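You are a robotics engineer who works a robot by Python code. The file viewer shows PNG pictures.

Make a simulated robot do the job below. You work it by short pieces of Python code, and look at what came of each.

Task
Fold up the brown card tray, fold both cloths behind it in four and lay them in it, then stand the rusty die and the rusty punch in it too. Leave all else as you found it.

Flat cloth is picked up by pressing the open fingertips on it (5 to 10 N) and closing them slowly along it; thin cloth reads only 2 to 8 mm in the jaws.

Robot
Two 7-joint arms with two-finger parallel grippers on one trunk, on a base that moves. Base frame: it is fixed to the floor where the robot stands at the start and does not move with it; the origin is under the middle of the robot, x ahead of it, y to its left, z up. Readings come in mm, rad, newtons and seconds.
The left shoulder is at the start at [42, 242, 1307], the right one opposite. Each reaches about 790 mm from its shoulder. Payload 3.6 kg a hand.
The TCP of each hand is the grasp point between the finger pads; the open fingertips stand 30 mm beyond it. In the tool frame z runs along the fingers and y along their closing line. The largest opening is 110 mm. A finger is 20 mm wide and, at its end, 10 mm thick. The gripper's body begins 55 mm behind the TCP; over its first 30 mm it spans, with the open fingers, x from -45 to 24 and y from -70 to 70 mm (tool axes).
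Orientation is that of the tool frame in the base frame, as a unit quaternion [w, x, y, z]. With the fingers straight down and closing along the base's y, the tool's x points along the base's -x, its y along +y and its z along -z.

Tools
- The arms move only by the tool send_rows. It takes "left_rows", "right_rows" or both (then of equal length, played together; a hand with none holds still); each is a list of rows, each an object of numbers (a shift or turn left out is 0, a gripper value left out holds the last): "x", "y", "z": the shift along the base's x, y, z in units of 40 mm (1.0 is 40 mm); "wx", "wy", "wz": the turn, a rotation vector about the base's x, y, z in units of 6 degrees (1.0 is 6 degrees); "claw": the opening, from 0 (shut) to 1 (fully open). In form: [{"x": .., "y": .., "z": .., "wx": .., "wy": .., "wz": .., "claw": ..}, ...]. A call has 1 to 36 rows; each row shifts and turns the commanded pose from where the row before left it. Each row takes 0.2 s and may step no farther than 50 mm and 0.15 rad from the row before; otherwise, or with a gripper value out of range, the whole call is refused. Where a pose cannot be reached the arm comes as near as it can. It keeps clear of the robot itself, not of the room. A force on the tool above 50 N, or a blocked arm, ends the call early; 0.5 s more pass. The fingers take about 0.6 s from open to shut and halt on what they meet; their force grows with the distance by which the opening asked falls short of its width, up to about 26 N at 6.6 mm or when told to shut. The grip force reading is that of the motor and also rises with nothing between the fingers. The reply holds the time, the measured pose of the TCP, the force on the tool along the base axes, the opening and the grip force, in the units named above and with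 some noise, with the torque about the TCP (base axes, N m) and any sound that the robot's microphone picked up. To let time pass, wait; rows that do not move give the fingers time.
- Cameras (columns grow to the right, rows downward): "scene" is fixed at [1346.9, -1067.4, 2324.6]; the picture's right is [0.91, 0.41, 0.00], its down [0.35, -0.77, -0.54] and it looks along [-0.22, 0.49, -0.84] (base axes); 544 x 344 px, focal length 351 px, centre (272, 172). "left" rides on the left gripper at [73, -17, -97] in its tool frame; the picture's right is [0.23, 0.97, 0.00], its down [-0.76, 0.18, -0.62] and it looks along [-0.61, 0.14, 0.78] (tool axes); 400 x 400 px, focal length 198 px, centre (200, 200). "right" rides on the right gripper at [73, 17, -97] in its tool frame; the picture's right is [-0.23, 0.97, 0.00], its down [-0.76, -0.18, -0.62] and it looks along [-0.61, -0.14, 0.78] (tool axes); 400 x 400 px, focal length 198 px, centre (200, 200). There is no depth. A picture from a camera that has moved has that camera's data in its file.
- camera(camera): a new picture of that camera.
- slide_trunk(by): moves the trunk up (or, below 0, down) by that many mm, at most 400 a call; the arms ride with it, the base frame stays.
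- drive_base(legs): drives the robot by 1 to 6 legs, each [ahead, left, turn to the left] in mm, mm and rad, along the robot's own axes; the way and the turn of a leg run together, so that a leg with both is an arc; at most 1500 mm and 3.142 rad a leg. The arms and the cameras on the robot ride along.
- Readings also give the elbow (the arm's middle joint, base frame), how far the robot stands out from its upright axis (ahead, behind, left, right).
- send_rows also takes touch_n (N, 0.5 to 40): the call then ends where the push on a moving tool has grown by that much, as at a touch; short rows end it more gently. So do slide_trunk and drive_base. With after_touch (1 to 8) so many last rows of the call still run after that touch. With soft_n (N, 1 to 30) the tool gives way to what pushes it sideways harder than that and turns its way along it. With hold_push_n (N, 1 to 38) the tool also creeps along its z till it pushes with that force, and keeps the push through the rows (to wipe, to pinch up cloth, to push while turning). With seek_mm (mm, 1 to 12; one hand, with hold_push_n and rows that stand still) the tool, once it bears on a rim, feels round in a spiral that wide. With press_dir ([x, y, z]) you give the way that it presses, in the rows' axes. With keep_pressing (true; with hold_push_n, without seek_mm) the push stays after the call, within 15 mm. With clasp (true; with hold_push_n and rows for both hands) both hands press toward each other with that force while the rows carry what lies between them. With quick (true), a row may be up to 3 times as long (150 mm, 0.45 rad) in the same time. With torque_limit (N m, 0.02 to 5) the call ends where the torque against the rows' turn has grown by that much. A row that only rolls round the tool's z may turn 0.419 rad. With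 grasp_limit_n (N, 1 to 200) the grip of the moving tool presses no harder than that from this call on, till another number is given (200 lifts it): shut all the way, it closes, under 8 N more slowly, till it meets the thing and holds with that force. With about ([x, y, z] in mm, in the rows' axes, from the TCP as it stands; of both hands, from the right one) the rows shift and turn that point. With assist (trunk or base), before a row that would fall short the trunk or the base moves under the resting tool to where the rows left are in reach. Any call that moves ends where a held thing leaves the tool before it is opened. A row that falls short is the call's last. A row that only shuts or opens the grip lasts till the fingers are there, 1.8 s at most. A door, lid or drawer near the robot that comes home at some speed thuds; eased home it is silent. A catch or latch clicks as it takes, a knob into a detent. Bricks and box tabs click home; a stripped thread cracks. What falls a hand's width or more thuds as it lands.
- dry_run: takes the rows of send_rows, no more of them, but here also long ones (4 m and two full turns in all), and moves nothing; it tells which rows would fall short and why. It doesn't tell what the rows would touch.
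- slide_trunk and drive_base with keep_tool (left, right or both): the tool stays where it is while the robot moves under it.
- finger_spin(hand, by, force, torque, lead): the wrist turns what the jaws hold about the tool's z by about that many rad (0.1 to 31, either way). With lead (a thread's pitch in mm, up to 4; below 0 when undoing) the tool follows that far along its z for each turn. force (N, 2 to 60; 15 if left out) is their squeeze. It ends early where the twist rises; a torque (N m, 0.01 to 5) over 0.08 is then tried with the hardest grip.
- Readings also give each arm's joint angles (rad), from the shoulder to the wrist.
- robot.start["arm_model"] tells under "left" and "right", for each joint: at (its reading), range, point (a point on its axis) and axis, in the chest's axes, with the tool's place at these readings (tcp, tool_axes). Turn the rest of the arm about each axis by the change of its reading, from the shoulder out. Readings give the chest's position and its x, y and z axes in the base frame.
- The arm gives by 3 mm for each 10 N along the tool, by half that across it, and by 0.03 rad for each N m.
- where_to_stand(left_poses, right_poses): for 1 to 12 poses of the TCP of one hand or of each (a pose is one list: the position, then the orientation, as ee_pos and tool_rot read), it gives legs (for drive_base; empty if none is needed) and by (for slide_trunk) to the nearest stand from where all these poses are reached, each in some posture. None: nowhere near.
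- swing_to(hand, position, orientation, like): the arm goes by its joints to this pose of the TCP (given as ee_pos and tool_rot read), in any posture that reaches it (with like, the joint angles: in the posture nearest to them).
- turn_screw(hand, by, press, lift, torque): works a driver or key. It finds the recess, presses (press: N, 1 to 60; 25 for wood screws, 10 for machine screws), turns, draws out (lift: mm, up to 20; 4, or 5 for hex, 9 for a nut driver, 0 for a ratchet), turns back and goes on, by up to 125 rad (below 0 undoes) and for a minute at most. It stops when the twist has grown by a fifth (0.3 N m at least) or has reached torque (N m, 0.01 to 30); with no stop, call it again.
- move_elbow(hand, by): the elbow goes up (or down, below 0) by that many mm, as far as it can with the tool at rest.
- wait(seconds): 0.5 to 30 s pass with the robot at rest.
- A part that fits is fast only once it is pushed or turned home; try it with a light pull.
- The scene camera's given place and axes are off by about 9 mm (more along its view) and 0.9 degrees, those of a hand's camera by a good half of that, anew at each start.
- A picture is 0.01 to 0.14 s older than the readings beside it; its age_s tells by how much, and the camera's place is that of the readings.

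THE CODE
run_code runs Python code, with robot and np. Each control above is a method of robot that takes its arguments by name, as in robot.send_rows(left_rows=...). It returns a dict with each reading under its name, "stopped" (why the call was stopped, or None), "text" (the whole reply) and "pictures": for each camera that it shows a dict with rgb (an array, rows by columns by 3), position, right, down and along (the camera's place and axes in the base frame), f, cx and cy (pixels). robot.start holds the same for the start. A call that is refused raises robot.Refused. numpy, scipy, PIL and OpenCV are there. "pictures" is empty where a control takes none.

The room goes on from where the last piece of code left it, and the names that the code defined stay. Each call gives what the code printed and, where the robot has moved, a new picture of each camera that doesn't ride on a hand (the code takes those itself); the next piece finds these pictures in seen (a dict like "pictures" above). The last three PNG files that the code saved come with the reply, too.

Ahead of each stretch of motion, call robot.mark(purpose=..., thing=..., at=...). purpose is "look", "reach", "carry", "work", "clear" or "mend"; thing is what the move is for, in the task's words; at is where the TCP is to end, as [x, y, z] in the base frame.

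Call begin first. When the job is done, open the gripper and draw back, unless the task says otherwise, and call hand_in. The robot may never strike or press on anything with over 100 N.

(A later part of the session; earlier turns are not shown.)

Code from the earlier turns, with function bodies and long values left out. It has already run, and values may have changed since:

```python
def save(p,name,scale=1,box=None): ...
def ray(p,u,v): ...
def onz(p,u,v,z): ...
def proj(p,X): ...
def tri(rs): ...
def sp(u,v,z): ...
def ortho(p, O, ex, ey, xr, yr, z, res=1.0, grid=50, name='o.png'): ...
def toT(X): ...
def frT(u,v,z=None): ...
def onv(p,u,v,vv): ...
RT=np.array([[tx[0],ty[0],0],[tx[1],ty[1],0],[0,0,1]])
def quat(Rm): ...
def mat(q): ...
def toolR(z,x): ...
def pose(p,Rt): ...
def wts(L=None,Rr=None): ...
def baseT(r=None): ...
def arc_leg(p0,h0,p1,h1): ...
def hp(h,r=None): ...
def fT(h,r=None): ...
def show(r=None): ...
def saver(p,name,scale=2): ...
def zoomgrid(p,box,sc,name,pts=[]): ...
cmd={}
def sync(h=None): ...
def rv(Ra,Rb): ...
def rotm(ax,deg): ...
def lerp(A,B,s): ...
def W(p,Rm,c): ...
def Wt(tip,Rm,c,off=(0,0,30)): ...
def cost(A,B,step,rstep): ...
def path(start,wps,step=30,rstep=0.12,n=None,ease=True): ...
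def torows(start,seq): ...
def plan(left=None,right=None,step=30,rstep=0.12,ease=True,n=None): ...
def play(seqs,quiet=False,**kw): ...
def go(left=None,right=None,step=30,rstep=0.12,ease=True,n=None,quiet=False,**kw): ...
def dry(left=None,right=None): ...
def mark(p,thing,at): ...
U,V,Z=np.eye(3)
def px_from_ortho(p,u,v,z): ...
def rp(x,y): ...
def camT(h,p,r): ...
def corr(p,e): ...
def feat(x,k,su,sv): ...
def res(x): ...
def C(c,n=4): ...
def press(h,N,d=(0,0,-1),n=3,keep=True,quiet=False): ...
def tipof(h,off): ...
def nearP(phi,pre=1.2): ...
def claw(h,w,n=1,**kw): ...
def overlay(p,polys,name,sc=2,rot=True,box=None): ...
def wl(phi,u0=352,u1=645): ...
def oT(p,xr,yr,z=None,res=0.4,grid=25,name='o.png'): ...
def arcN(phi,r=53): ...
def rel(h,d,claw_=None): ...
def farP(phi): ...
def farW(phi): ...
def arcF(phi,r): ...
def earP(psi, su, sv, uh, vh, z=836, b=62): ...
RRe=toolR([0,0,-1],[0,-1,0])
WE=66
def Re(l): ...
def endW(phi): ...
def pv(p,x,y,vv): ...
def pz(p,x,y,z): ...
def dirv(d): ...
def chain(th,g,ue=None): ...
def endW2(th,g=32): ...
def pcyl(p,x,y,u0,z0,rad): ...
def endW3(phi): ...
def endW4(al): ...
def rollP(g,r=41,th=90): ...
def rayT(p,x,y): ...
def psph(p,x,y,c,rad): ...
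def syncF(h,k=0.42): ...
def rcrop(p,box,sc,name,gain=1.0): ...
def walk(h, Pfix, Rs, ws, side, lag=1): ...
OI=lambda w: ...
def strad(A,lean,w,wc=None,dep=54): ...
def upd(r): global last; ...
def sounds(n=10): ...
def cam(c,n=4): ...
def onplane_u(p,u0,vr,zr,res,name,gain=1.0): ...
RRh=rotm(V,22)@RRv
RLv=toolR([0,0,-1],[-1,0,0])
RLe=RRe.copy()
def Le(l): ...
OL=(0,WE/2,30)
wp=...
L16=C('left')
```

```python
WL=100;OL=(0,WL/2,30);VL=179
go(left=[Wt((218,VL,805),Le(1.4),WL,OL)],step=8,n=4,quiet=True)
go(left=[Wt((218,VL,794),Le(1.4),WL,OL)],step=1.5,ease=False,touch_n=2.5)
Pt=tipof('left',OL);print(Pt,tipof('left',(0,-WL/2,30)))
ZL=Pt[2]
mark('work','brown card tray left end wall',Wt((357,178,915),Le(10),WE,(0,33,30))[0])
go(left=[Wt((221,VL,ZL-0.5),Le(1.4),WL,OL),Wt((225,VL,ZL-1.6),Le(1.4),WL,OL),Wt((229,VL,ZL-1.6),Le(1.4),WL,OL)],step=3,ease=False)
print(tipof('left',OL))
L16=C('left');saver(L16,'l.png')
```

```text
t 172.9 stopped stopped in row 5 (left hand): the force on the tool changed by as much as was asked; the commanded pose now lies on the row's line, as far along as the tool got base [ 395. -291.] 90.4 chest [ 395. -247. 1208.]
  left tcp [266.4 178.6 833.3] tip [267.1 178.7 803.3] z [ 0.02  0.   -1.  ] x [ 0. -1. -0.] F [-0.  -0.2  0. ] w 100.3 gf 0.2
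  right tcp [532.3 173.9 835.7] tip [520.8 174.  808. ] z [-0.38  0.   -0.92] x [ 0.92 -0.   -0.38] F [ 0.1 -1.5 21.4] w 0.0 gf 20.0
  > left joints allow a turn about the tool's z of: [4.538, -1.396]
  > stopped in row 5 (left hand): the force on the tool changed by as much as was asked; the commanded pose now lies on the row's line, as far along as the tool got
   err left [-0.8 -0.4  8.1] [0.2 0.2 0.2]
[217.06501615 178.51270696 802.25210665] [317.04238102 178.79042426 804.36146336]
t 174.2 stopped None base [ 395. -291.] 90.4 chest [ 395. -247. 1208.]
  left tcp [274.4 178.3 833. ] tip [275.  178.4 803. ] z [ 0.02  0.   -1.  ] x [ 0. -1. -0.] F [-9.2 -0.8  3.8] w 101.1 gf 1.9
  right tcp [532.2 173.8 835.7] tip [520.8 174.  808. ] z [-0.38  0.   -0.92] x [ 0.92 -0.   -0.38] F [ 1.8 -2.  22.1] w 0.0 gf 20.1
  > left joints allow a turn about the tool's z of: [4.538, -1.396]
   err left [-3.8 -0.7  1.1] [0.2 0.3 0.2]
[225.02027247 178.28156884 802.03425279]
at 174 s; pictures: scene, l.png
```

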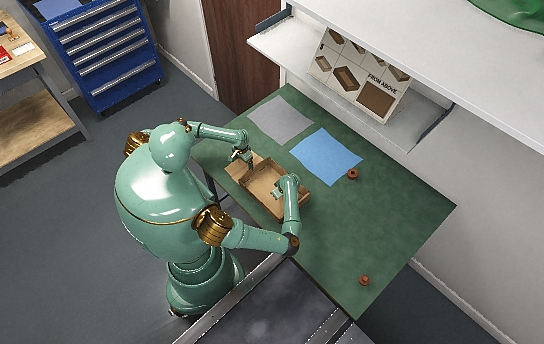

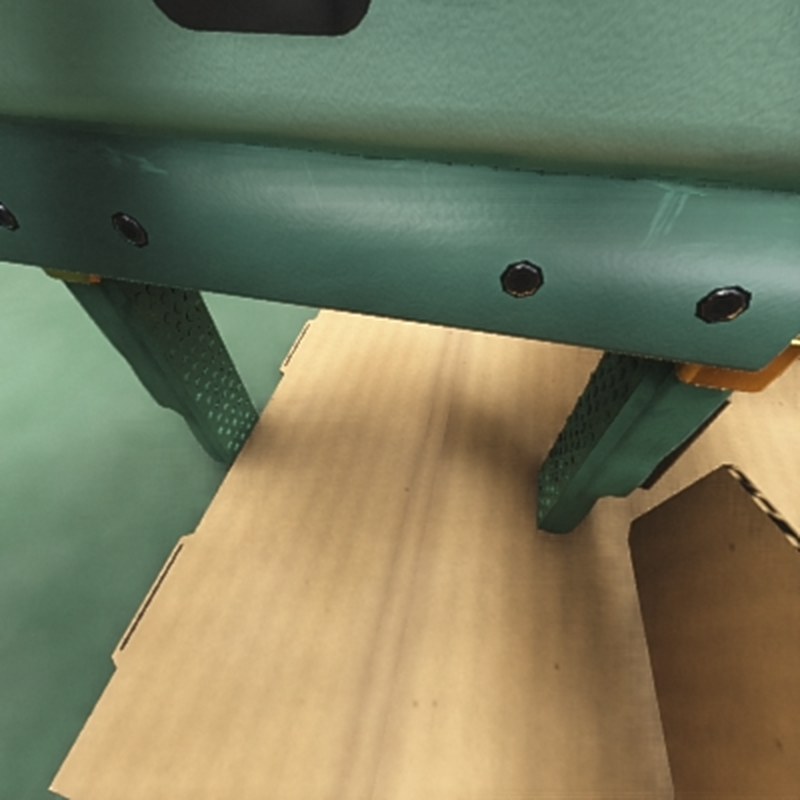

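```python
UL=357.5
def mir(p): return np.array([UL-(p[0]),VL,p[2]])
def endL3(phi):
    f=np.radians(phi)
    lean=np.interp(phi,[0,2,12,30],[1.4,2,46,46]);l=np.radians(lean)
    pre=np.interp(phi,[0,3,8,14,25],[5.2,5.8,5.5,4.5,3.2]);s=np.interp(phi,[0,10,22],[0.8,1.0,20])
    return Wt(mir([133.5*np.cos(f)-pre-s*np.sin(l),0,803+133.3*np.sin(f)-s*np.cos(l)]),Le(lean),WL,OL)
wp=[endL3(f) for f in np.arange(0.5,22.1,0.5)]
d=dry(left=wp[::4]+[wp[-1]])
if 'every row' in d['text']:
    go(left=wp,step=11,rstep=0.09)
    print(tipof('left',OL))
    L16=C('left');saver(L16,'l.png')
```

```text
every row is in reach
t 177.1 stopped None base [ 395. -291.] 90.4 chest [ 396. -247. 1208.]
  left tcp [264.6 178.7 895.8] tip [286.3 178.7 875. ] z [ 0.72  0.   -0.69] x [-0. -1. -0.] F [-0.  -1.3  0.1] w 100.3 gf 0.1
  right tcp [532.3 173.9 835.7] tip [520.8 174.  808. ] z [-0.38  0.   -0.92] x [ 0.92 -0.   -0.38] F [ 1.1 -1.7 21.8] w 0.0 gf 20.8
  > left joints allow a turn about the tool's z of: [4.189, -2.094]
   err left [-0.2 -0.3 -0. ] [ 0.1 -0.2 -0. ]
[251.71699779 178.81408582 838.93997939]
at 177 s; pictures: scene, l.png
```

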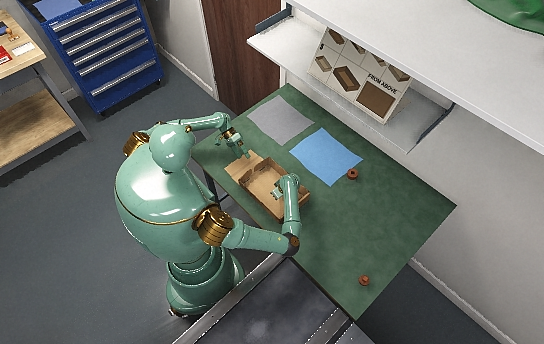

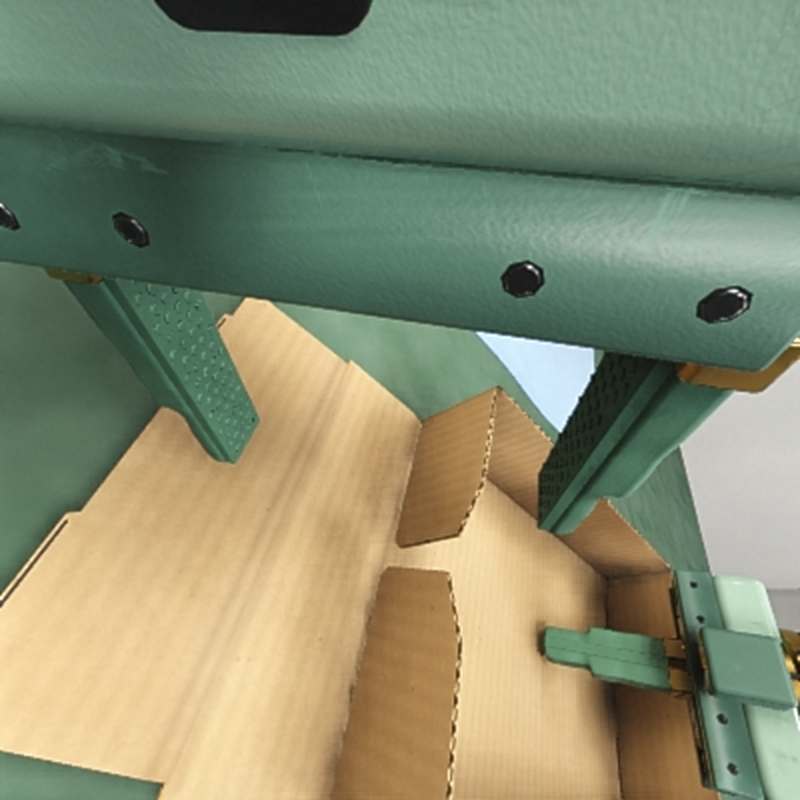

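```python
oT(L16,(180,400),(70,300),z=803.5,res=0.25,name='l3.png');print(toT(L16['position']))
```

```text
[212.93117687 117.37520095 973.13724212]
at 177 s; pictures: l3.png
```

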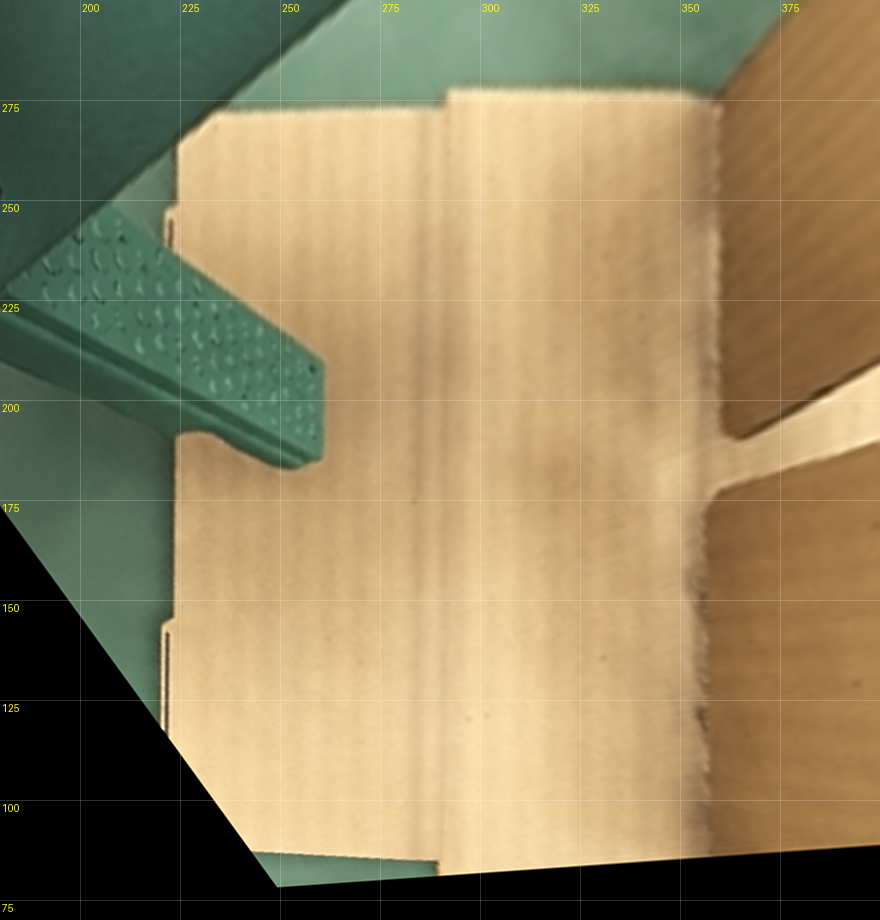

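```python
mark('mend','brown card tray left end wall',Wt((225,179,802),Le(1.6),WL,OL)[0])
go(left=[Wt((230,VL,838),Le(30),WL,OL),Wt((217,VL,822),Le(10),WL,OL),Wt((218,VL,810),Le(1.6),WL,OL),Wt((219,VL,803),Le(1.6),WL,OL),Wt((221,VL,ZL-1.0),Le(1.6),WL,OL)],step=12,rstep=0.12)
go(left=[Wt((225,VL,ZL-1.6),Le(1.6),WL,OL),Wt((229,VL,ZL-1.6),Le(1.6),WL,OL)],step=3,ease=False)
print(tipof('left',OL))
L16=C('left',8);rcrop(L16,(60,150,200,290),6,'l.png')
```

```text
t 179.4 stopped None base [ 395. -291.] 90.4 chest [ 396. -247. 1208.]
  left tcp [270.1 178.8 832.8] tip [270.9 178.7 802.8] z [ 0.03 -0.   -1.  ] x [-0. -1.  0.] F [-0.5  0.2  1.2] w 100.1 gf 0.0
  right tcp [532.3 173.9 835.7] tip [520.8 174.  808. ] z [-0.38  0.   -0.92] x [ 0.92 -0.   -0.38] F [ 1.  -2.  21.3] w 0.0 gf 20.2
  > left joints allow a turn about the tool's z of: [4.538, -1.396]
   err left [-0.  -0.2  0.2] [-0.2  0.1 -0. ]
t 180.2 stopped None base [ 395. -291.] 90.4 chest [ 395. -247. 1208.]
  left tcp [274.  178.5 832.9] tip [274.7 178.4 802.9] z [ 0.02 -0.   -1.  ] x [-0. -1.  0.] F [-8.3 -2.2  3.4] w 100.9 gf 1.8
  right tcp [532.2 173.8 835.7] tip [520.8 174.  808. ] z [-0.38  0.   -0.92] x [ 0.92 -0.   -0.38] F [ 2.3 -1.4 21.3] w 0.0 gf 20.5
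  > left joints allow a turn about the tool's z of: [4.538, -1.396]
   err left [-4.1 -0.5  0.9] [-0.2  0.3 -0. ]
[224.7140376  178.37906025 801.7983039 ]
at 180 s; pictures: scene, l.png
```

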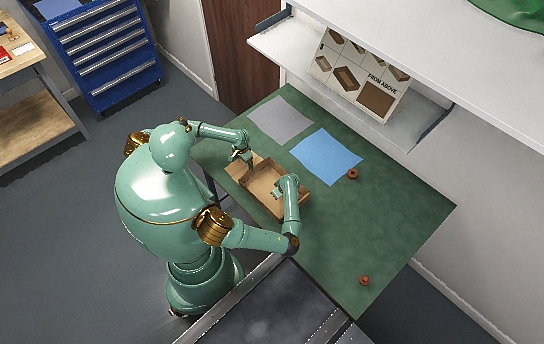

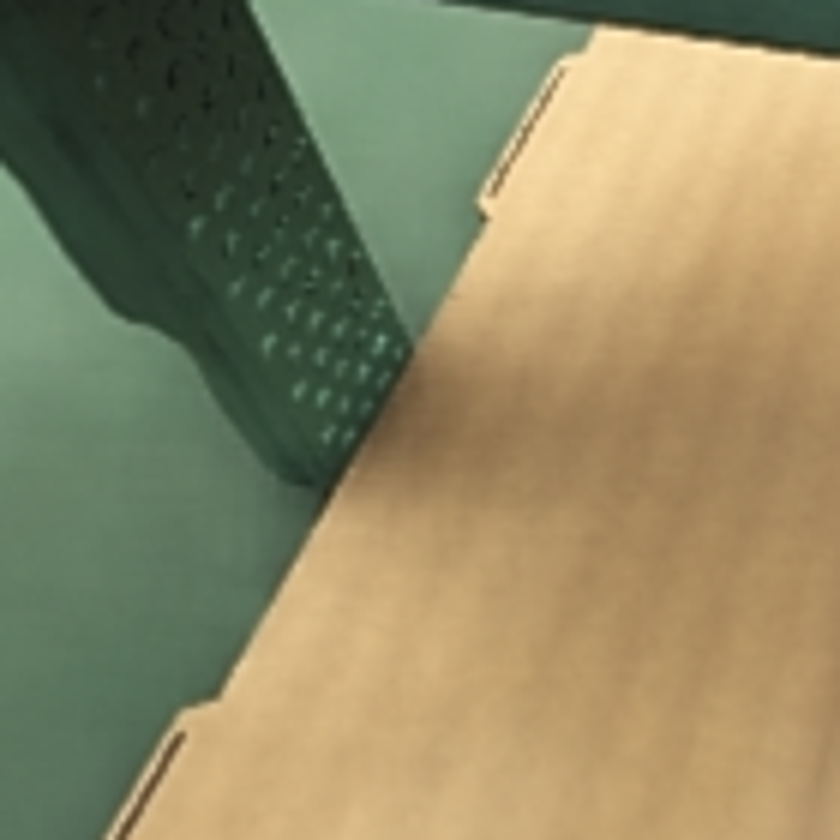

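```python
mark('work','brown card tray left end wall',Wt((357,178,915),Le(10),WE,(0,33,30))[0])
PU=[float(v) for v in RT@U]
c=cmd['left'];P0=c[0]+c[1]@np.array(OL)
wp=[Wt(P0+np.array([0,0,dz]),Le(l),WL,OL) for dz,l in [(2.2,5),(3.4,12),(4.6,19),(5.8,26)]]
go(left=wp,n=5,ease=False,hold_push_n=7,press_dir=PU)
print(tipof('left',OL))
L16=C('left',8);rcrop(L16,(40,130,220,310),5,'l.png')
```

```text
t 181.6 stopped None base [ 395. -291.] 90.4 chest [ 394. -247. 1208.]
  left tcp [259.6 179.6 854.7] tip [271.9 179.6 827.3] z [ 0.41  0.   -0.91] x [ 0. -1. -0.] F [-15.   -1.7   0.3] w 103.0 gf 6.9
  right tcp [532.3 174.1 835.8] tip [520.9 174.2 808. ] z [-0.38  0.   -0.93] x [ 0.93 -0.   -0.38] F [ 3.  -1.9 21. ] w 0.0 gf 20.3
  > left joints allow a turn about the tool's z of: [4.189, -1.745]
   err left [-1.2  0.6 -0.6] [0.  1.8 0.2]
[226.32622596 179.46862311 806.83856572]
at 182 s; pictures: scene, l.png
```

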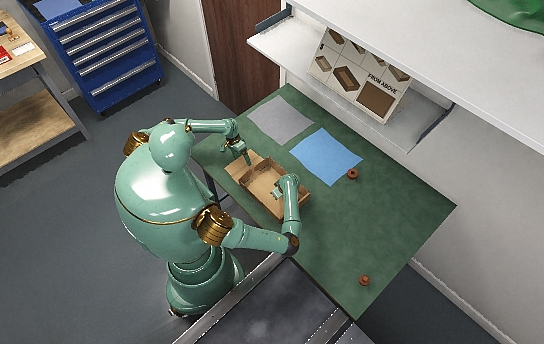

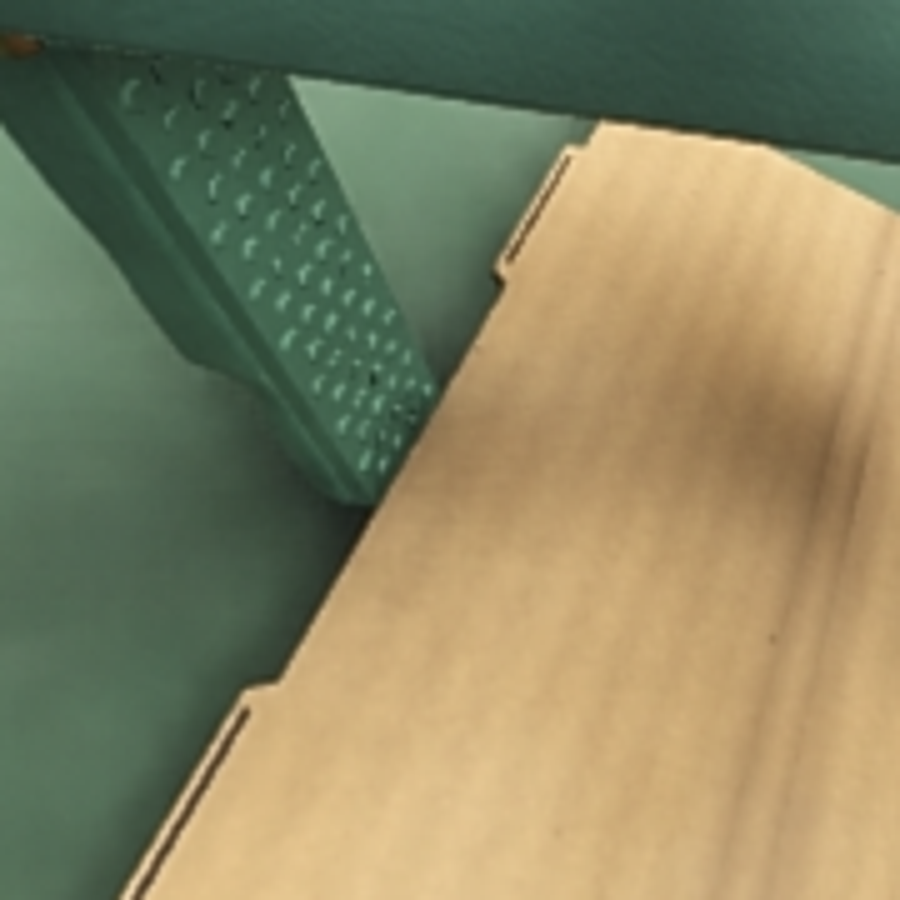

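```python
c=cmd['left'];P0=c[0]+c[1]@np.array(OL);print(P0)
wp=[Wt(P0+np.array([du,0,dz]),Le(l),WL,OL) for du,dz,l in [(-0.5,1.5,31),(-1,3.5,38),(-1,5.5,45),(-0.5,7.5,51),(2,9.5,52)]]
go(left=wp,n=6,ease=False)
print(tipof('left',OL))
L16=C('left',8);rcrop(L16,(40,130,220,310),5,'l.png')
```

```text
[226.32622596 179.46862311 806.83856572]
t 183.2 stopped None base [ 395. -291.] 90.4 chest [ 394. -247. 1208.]
  left tcp [234.6 179.2 874.5] tip [258.2 179.3 856. ] z [ 0.79  0.   -0.62] x [-0.   -1.   -0.01] F [-13.8  -0.1   1.2] w 101.8 gf 3.9
  right tcp [532.6 174.1 835.7] tip [521.3 174.2 807.9] z [-0.38  0.   -0.93] x [ 0.93 -0.   -0.38] F [ 3.2 -1.6 21.4] w 0.0 gf 20.4
  > left joints allow a turn about the tool's z of: [4.014, -2.967]
   err left [-0.9 -0.3  0.3] [ 0.5  0.1 -0.1]
[227.33571923 179.63958826 816.64473822]
at 183 s; pictures: scene, l.png
```

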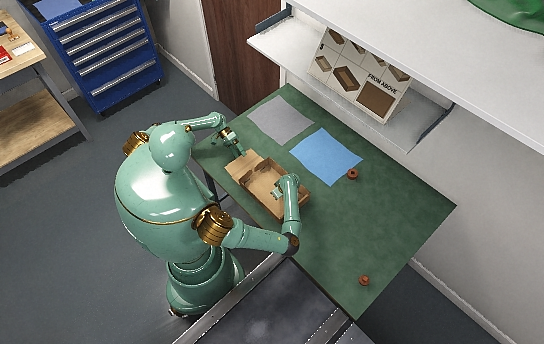

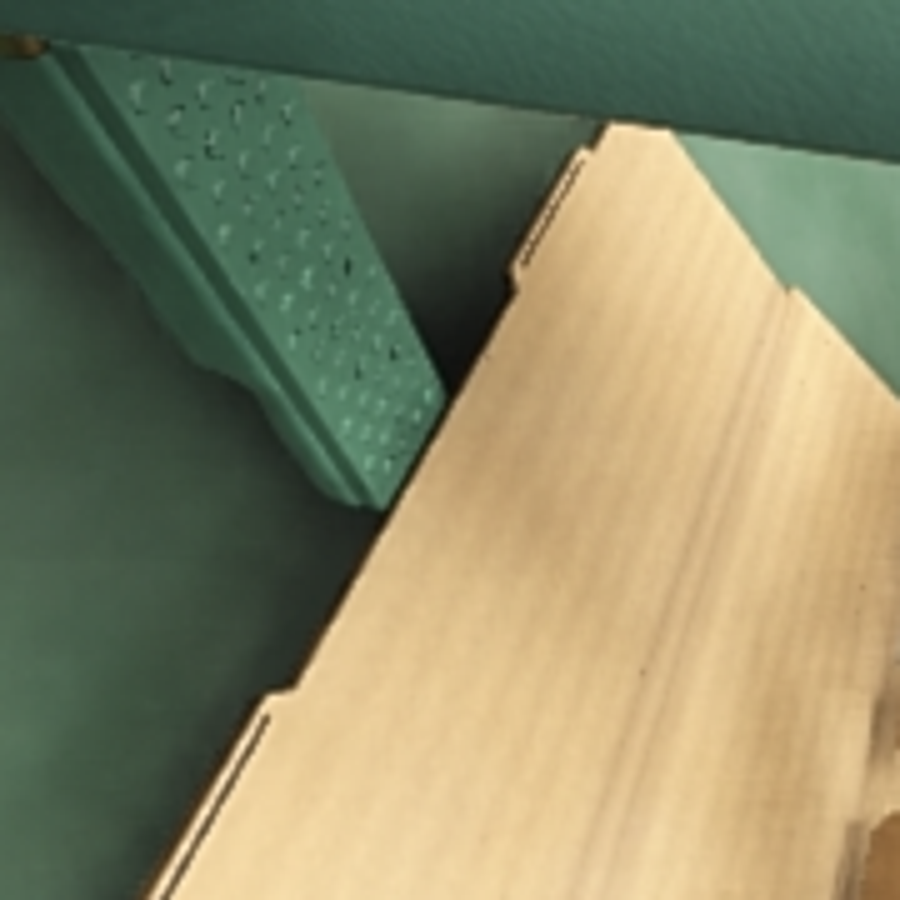

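```python
p,Rm=hp('left');cmd['left']=(p-0.42*fT('left'),cmd['left'][1],cmd['left'][2])
T1L=np.array([293.0,VL,803.0])
def dl(d): return np.array([-np.cos(np.radians(d)),0,np.sin(np.radians(d))])
def curl(al,pre,lean): return Wt(T1L+(66.8-pre)*dl(al),Le(lean),WL,OL)
wp=[curl(al,np.interp(al,[12,30,55],[5.5,5.5,5]),np.interp(al,[12,55],[52,36])) for al in range(15,56,4)]
go(left=wp,step=8,rstep=0.06)
print(tipof('left',OL))
L16=C('left',4);saver(L16,'l2.png')
wp=[curl(al,pre,36) for al,pre in [(48,3),(38,1.5),(28,0),(18,-2),(10,-5)]]
go(left=wp,step=10)
print(tipof('left',OL))
L17=C('left',4);saver(L17,'l.png');oT(L17,(180,400),(70,300),z=803.5,res=0.25,name='l3.png');print(toT(L17['position']))
```

```text
t 185.3 stopped None base [ 395. -291.] 90.4 chest [ 396. -247. 1208.]
  left tcp [282.4 178.4 908.2] tip [300.8 178.4 884.5] z [ 0.61 -0.   -0.79] x [-0. -1. -0.] F [ 0.2 -0.8  0. ] w 100.3 gf 0.1
  right tcp [532.8 174.2 835.7] tip [521.3 174.3 808. ] z [-0.38  0.   -0.92] x [ 0.92 -0.   -0.38] F [ 2.1 -1.3 21.7] w 0.0 gf 20.5
  > left joints allow a turn about the tool's z of: [4.363, -1.92]
   err left [ 2.  -0.6  0.9] [ 0.  -1.9 -0.2]
[261.33540111 178.55770911 853.81859204]
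t 187.2 stopped None base [ 395. -291.] 90.4 chest [ 396. -247. 1208.]
  left tcp [247.1 178.6 870.4] tip [265.5 178.6 846.7] z [ 0.61 -0.   -0.79] x [-0. -1. -0.] F [-0.1 -1.2 -0.2] w 100.3 gf 0.1
  right tcp [532.8 174.2 835.7] tip [521.3 174.3 808. ] z [-0.38  0.   -0.92] x [ 0.92 -0.   -0.38] F [ 1.6 -1.3 21.3] w 0.0 gf 20.5
  > left joints allow a turn about the tool's z of: [4.189, -2.094]
   err left [ 1.9 -0.4  1.3] [ 0.1 -1.9 -0.2]
[226.06990547 178.76364098 815.99664508]
[206.78894016 117.05623682 954.23380716]
at 187 s; pictures: scene, l2.png, l.png, l3.png
```

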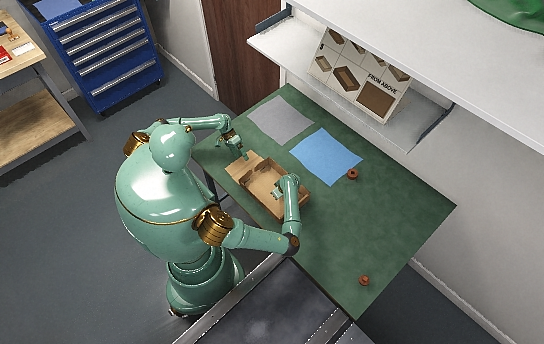

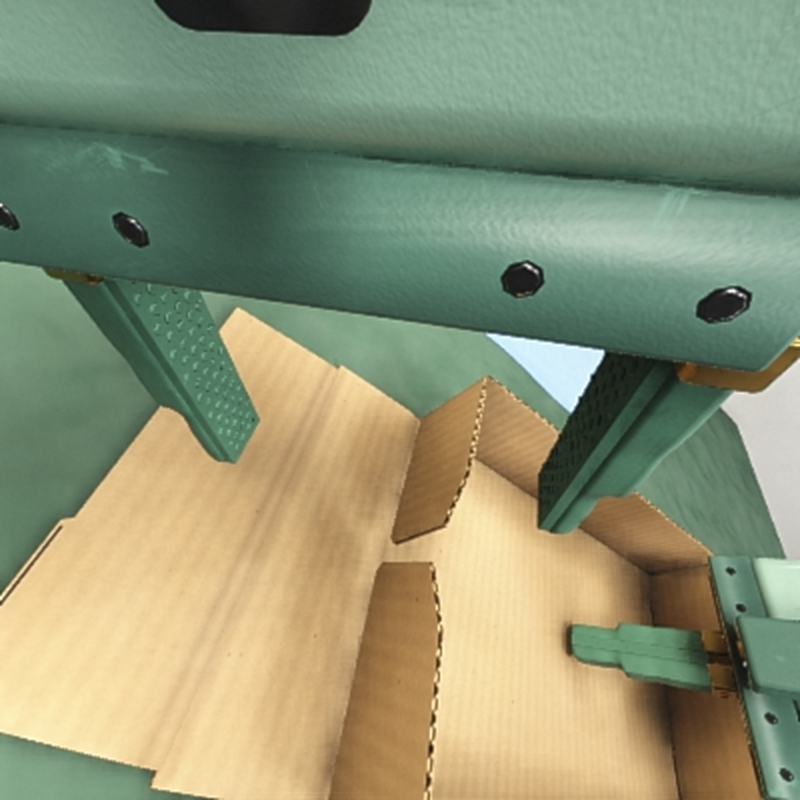

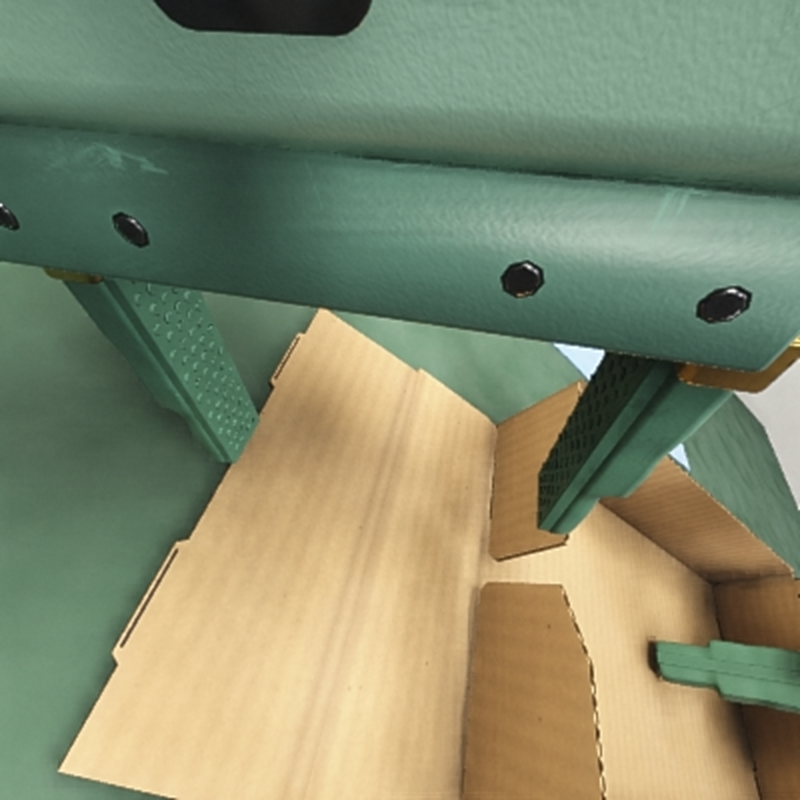

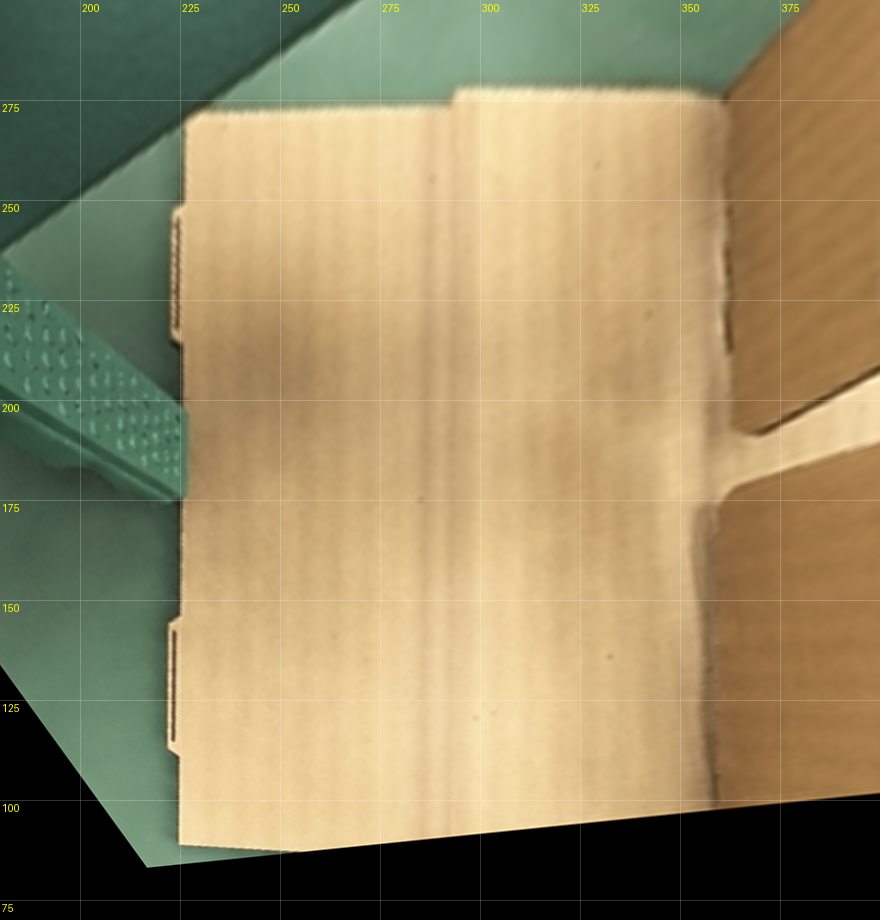

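```python
sync('left');sync('right')
WL2=66;OL2=(0,33,30)
wl_=[Wt((205,150,825),Le(42),85,(0,42.5,30)),Wt((200,-8,820),Le(46),WL2,OL2)]
d=dry(left=wl_+[Wt((208,-8,785),Le(46),WL2,OL2),Wt((240,-8,785),Le(46),WL2,OL2),Wt((250,-8,838),Le(46),WL2,OL2)])
d2=dry(right=[rel('right',(0,-103,0))])
if 'every row' in d['text'] and 'every row' in d2['text']:
    mark('mend','brown card tray left end wall',wl_[-1][0])
    go(left=wl_,right=[rel('right',(0,-103,0))],step=16)
    L17=C('left',4);saver(L17,'l.png');oT(L17,(160,400),(-50,200),z=803,res=0.25,name='l3.png');print(toT(L17['position']))
```

```text
every row is in reach
every row is in reach
t 191.4 stopped None base [ 395. -291.] 90.4 chest [ 395. -246. 1208.]
  left tcp [201.4  -7.8 864.5] tip [222.9  -8.  843.6] z [ 0.72 -0.   -0.7 ] x [-0.   -1.    0.01] F [ 0.4 -1.1  0.1] w 66.3 gf 0.1
  right tcp [532.5  77.  836. ] tip [521.   77.6 808.3] z [-0.38  0.02 -0.92] x [ 0.92  0.01 -0.38] F [ 0.7 13.2 20.8] w 0.0 gf 20.6
  > left joints allow a turn about the tool's z of: [3.84, -2.269]
  > right joints allow a turn about the tool's z of: [3.142, -2.793]
   err left [ 0.1  0.2 -0.1] [-0.3  0.2 -0. ]
   err right [-0.3  5.9  0.3] [1.  0.1 0.2]
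[150.02610791 -68.92216155 942.61510568]
at 191 s; pictures: scene, l.png, l3.png
```

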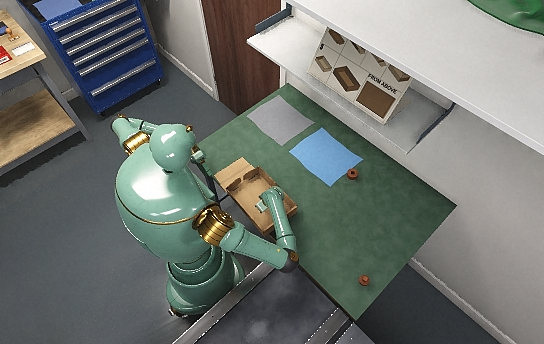

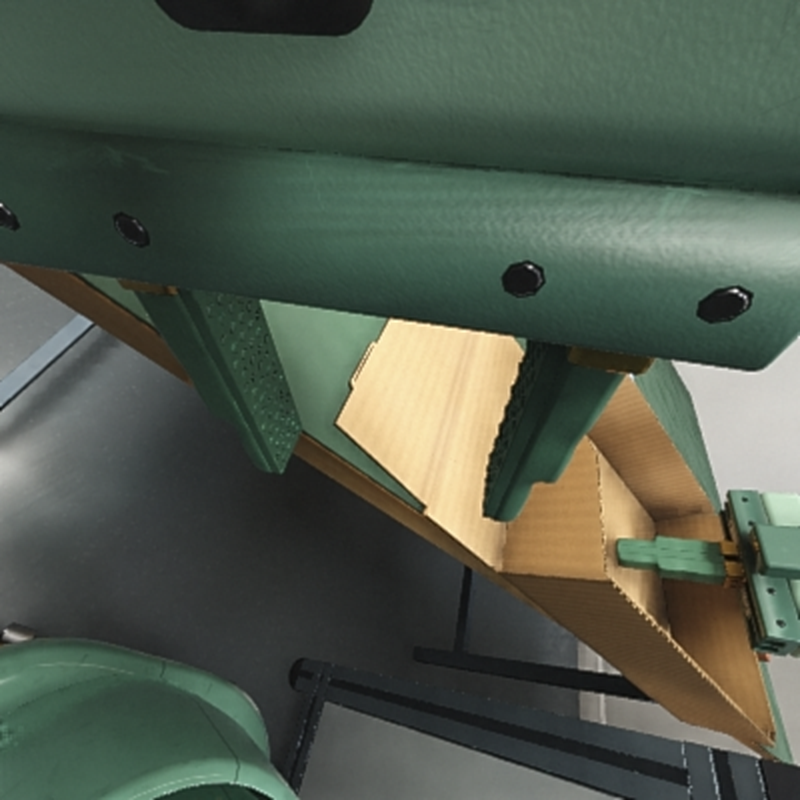

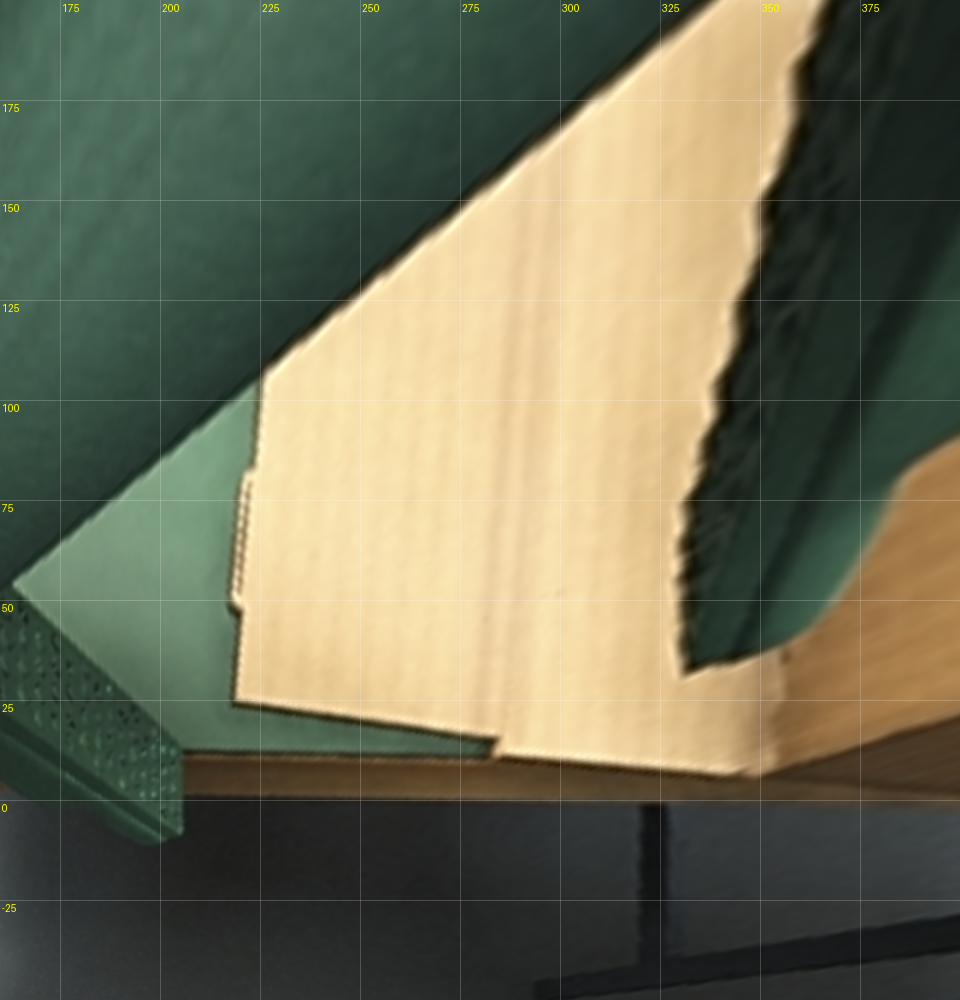

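```python
p,Rm=hp('right');cmd['right']=(p-0.42*fT('right'),RRh,0.)
wr=[Wt((521,77,806),RRh,0),Wt((515,72,814),RRh,0),Wt((465,20,814),RRh,0),Wt((462,5,813),RRh,0),Wt((462,-32,813),RRh,0)]
d=dry(right=wr)
if 'every row' in d['text']:
    mark('mend','brown card tray',wr[-1][0])
    go(right=wr,step=12)
    L17=C('left',4);saver(L17,'l.png');oT(L17,(160,400),(-80,170),z=803,res=0.25,name='l3.png')
```

```text
every row is in reach
t 194.5 stopped None base [ 395. -291.] 90.4 chest [ 396. -246. 1208.]
  left tcp [201.6  -8.  864.8] tip [223.1  -8.1 843.9] z [ 0.72 -0.   -0.7 ] x [-0. -1.  0.] F [ 0.3 -1.   0.3] w 66.3 gf 0.1
  right tcp [472.9 -33.  840.1] tip [461.5 -33.  812.3] z [-0.38 -0.   -0.93] x [ 0.93 -0.   -0.38] F [0.  1.  0.5] w 0.0 gf 21.1
  > right joints allow a turn about the tool's z of: [2.793, -3.491]
   err right [-0.4 -1.  -0.7] [-0.2  0.2  0. ]
at 195 s; pictures: scene, l.png, l3.png
```

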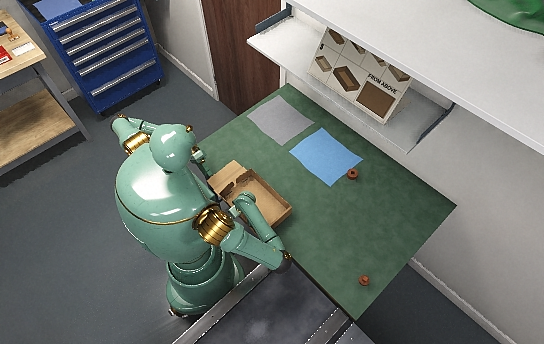

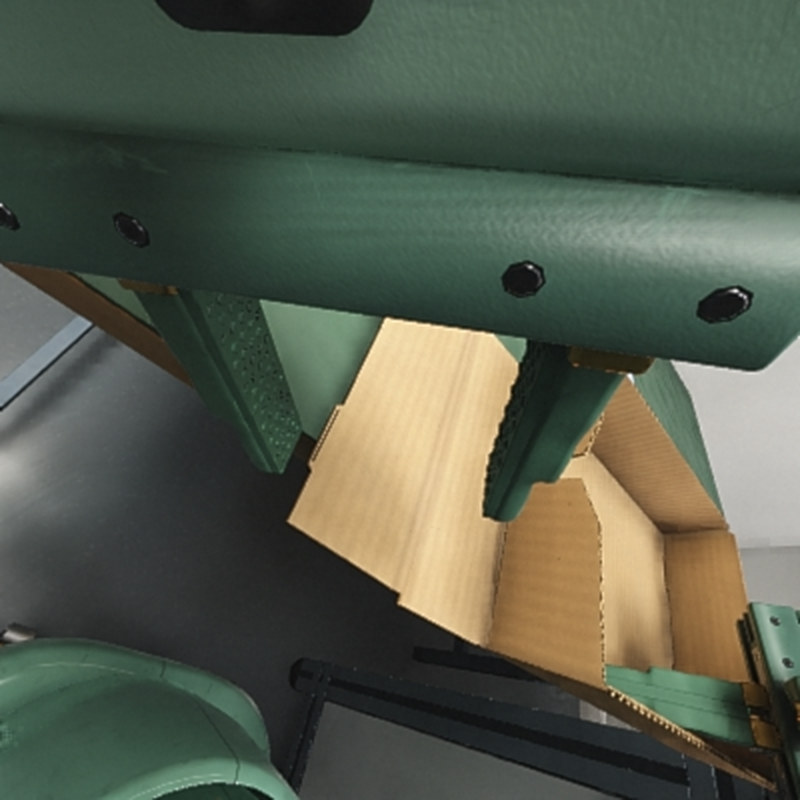

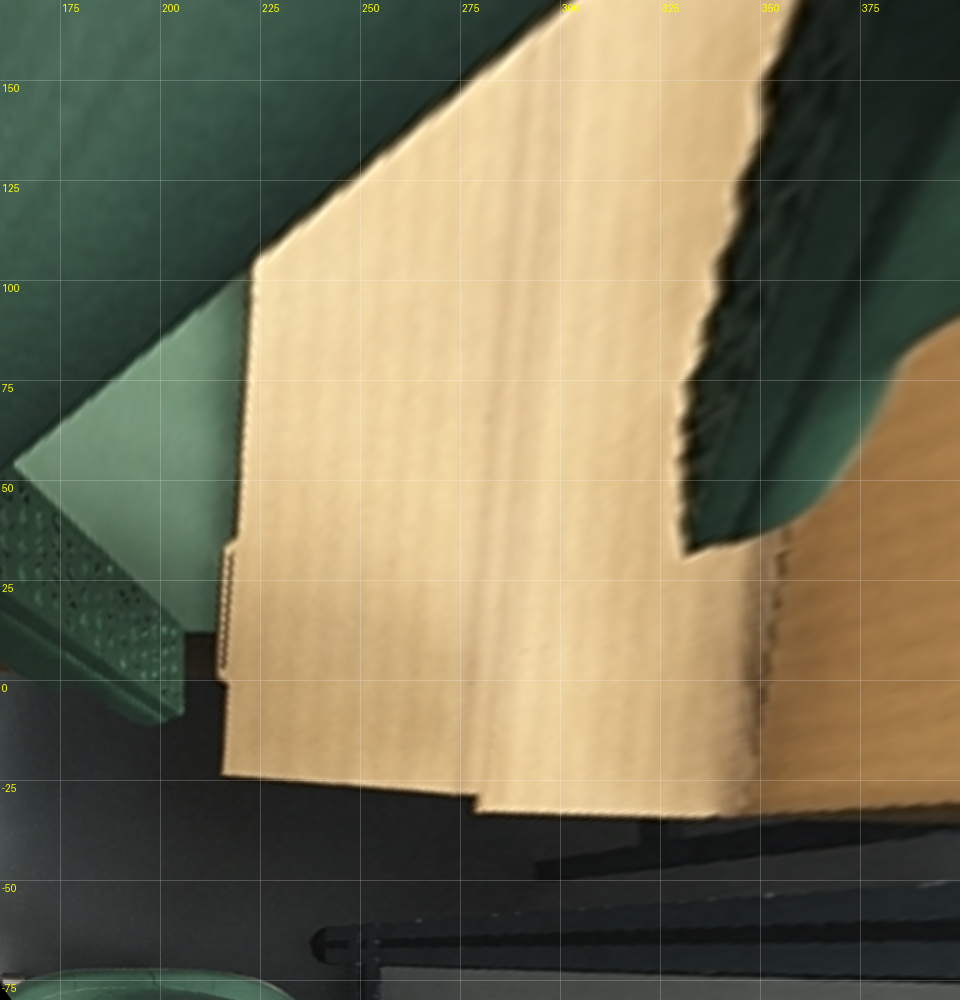

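```python
sync('left');sync('right')
wl_=[Wt((202,-10,805),Le(46),WL2,OL2),Wt((208,-10,792),Le(46),WL2,OL2),Wt((222,-10,791),Le(46),WL2,OL2)]
mark('work','brown card tray left end wall',Wt((353,62,910),Le(14),WL2,OL2)[0])
go(right=[Wt((475,-10,816),RRh,0),Wt((520,66,816),RRh,0),Wt((520,68,811),RRh,0)],left=wl_,step=16,quiet=True)
press('right',20)
go(left=[Wt((229,-10,792),Le(46),WL2,OL2),Wt((233,-10,808),Le(46),WL2,OL2),Wt((238,-4,824),Le(46),WL2,OL2),Wt((245,14,838),Le(46),WL2,OL2)],step=9)
L17=C('left',4);saver(L17,'l.png');oT(L17,(200,680),(-80,220),z=803,res=0.4,name='l3.png')
R16=C('right');oT(R16,(250,640),(-80,220),z=803.5,name='r3.png')
```

```text
t 197.8 stopped None base [ 395. -291.] 90.4 chest [ 395. -247. 1208.]
  left tcp [222.9 -10.6 835.4] tip [244.6 -10.6 814.6] z [ 0.72  0.   -0.69] x [-0. -1. -0.] F [ 0.  -1.1 -0.2] w 66.3 gf 0.0
  right tcp [531.7  68.  835.9] tip [520.4  68.3 808.1] z [-0.37  0.01 -0.93] x [ 0.93  0.   -0.37] F [ 1.7  0.8 20.8] w 0.0 gf 20.5
  > right joints allow a turn about the tool's z of: [2.967, -2.793]
t 199.9 stopped None base [ 395. -291.] 90.4 chest [ 395. -247. 1209.]
  left tcp [245.5  13.5 882. ] tip [267.1  13.5 861.2] z [ 0.72  0.   -0.69] x [ 0. -1. -0.] F [-1.6 -1.9 -1.2] w 66.7 gf 1.1
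  right tcp [531.7  68.  835.9] tip [520.4  68.3 808.1] z [-0.37  0.01 -0.93] x [ 0.93  0.   -0.37] F [ 1.8  1.1 20.1] w 0.0 gf 20.6
  > left joints allow a turn about the tool's z of: [4.014, -1.92]
   err left [-0.8 -0.5 -0.6] [ 0.  -0.1  0. ]
at 200 s; pictures: scene, l.png, l3.png, r3.png
```

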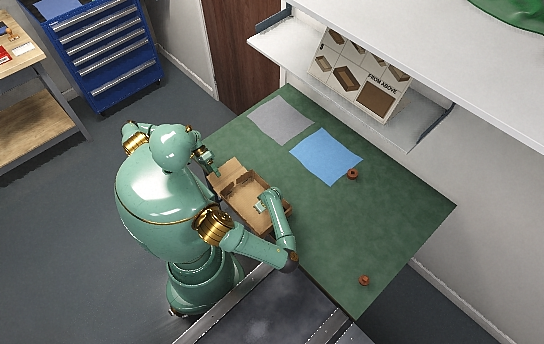

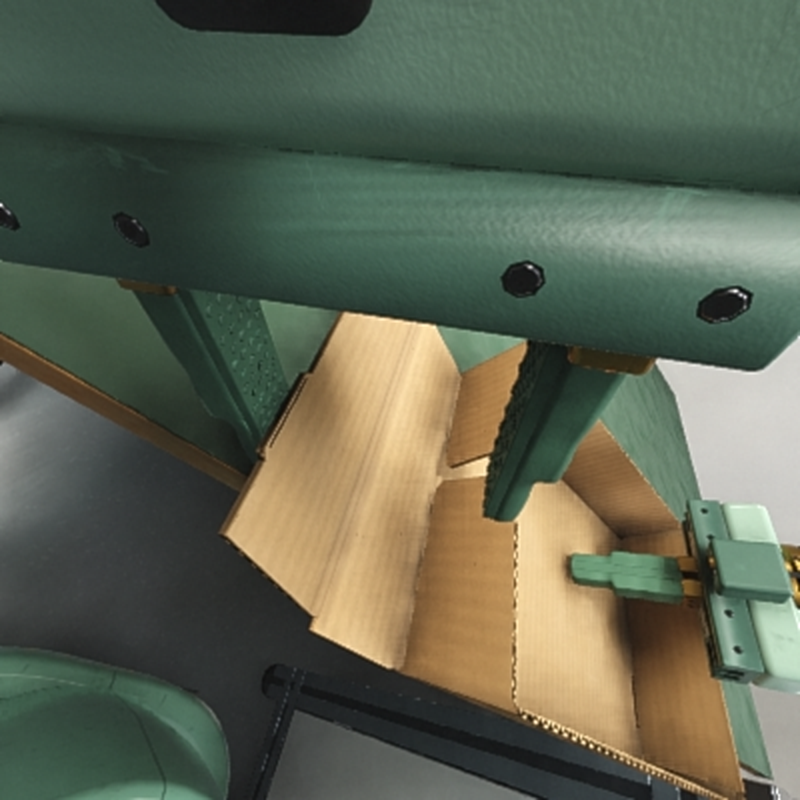

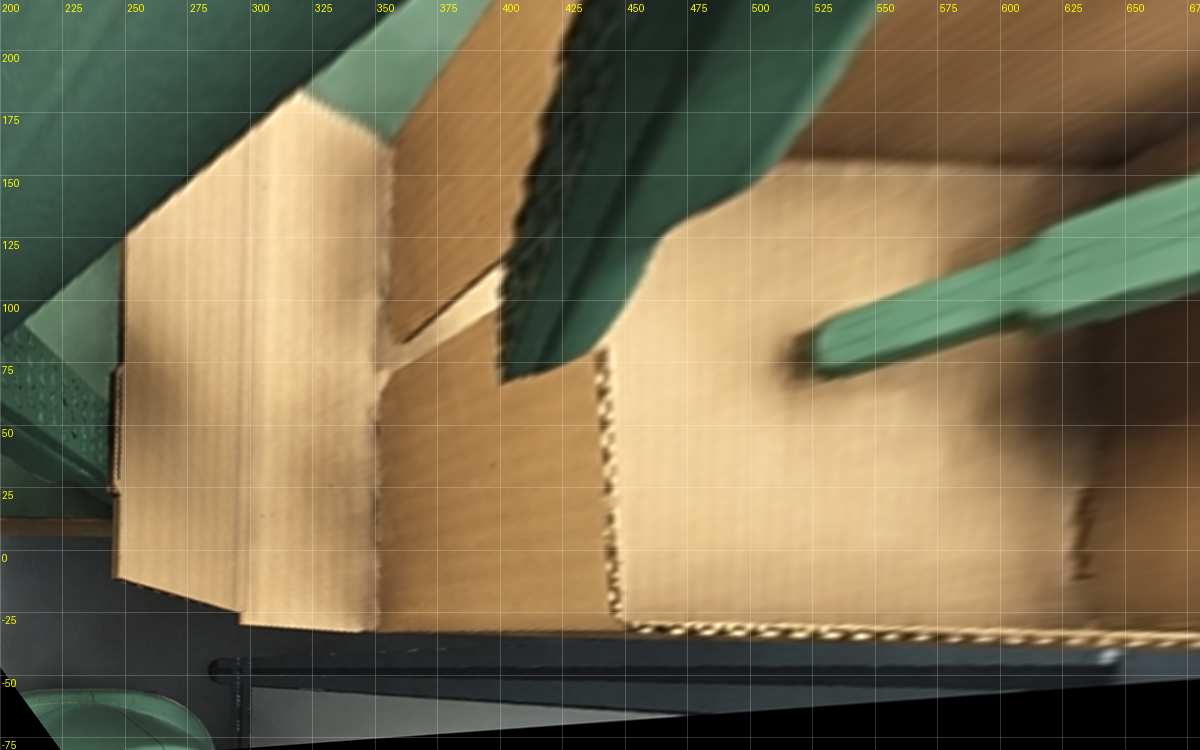

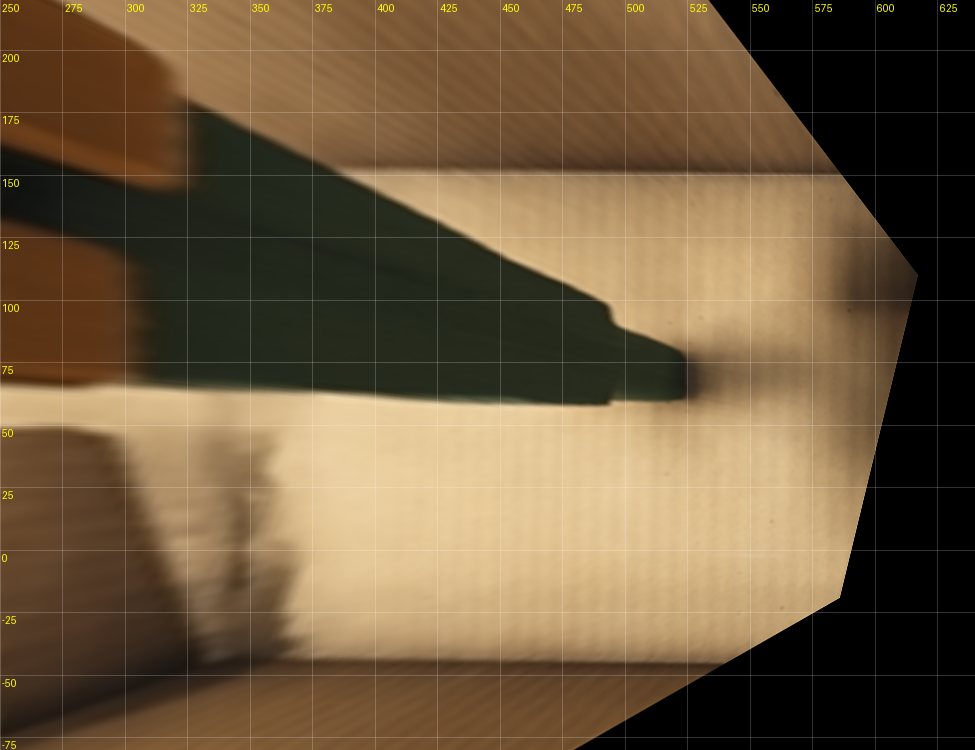

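```python
UL=351.5;VL=66;ZBL=803.0
def LeY(l): return rotm(Z,-1.4)@Le(l)
def endL4(al):
    r=np.interp(al,[18,45,100],[111.5,110,107]);lean=np.interp(al,[38,95],[46,14]);w=np.interp(al,[45,90],[66,46])
    v=np.interp(al,[18,48],[14,VL])
    return Wt(np.array([UL,v,ZBL])+r*dl(al),LeY(lean),w,(0,w/2,30))
def chainL(th,g):
    B=np.array([UL,VL,ZBL]);T1=B+65*dl(th);T2=T1+7*dl(th+g/2);return T1,T2,T2+61*dl(th+g)
def rollL(g,r=40,th=90):
    T1,T2,E=chainL(th,g);return T2+r*dl(th+g)+1.0*dl(th+g-90)
O46=(0,23,30)
wp=[endL4(f) for f in range(21,100,3)]+[Wt(rollL(g),LeY(np.interp(g,[35,90],[12,2])),46,O46) for g in range(35,61,5)]
d=dry(left=wp[::3]+[wp[-1],Wt(rollL(100),LeY(0),46,O46)])
if 'every row' in d['text']:
    go(left=wp,step=11,rstep=0.08)
    L17=C('left',4);saver(L17,'l.png');oT(L17,(320,480),(-50,200),z=866,res=0.25,name='l3.png')
    R16=C('right',6);rcrop(R16,(60,100,300,220),5,'r.png',1.5)
```

```text
every row is in reach
t 204.4 stopped None base [ 395. -291.] 90.4 chest [ 395. -247. 1209.]
  left tcp [407.3  64.4 928.3] tip [410.9  64.4 898.5] z [ 0.12 -0.   -0.99] x [-0.02 -1.   -0.  ] F [-2.5 -1.8  2.6] w 45.4 gf 1.1
  right tcp [531.7  68.  835.9] tip [520.4  68.4 808.1] z [-0.37  0.01 -0.93] x [ 0.93  0.   -0.37] F [ 0.7  1.4 19.7] w 0.0 gf 20.0
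  > left joints allow a turn about the tool's z of: [5.585, -0.698]
   err left [-0.7 -1.1  0.6] [0.1 0.7 0. ]
at 204 s; pictures: scene, l.png, l3.png, r.png
```

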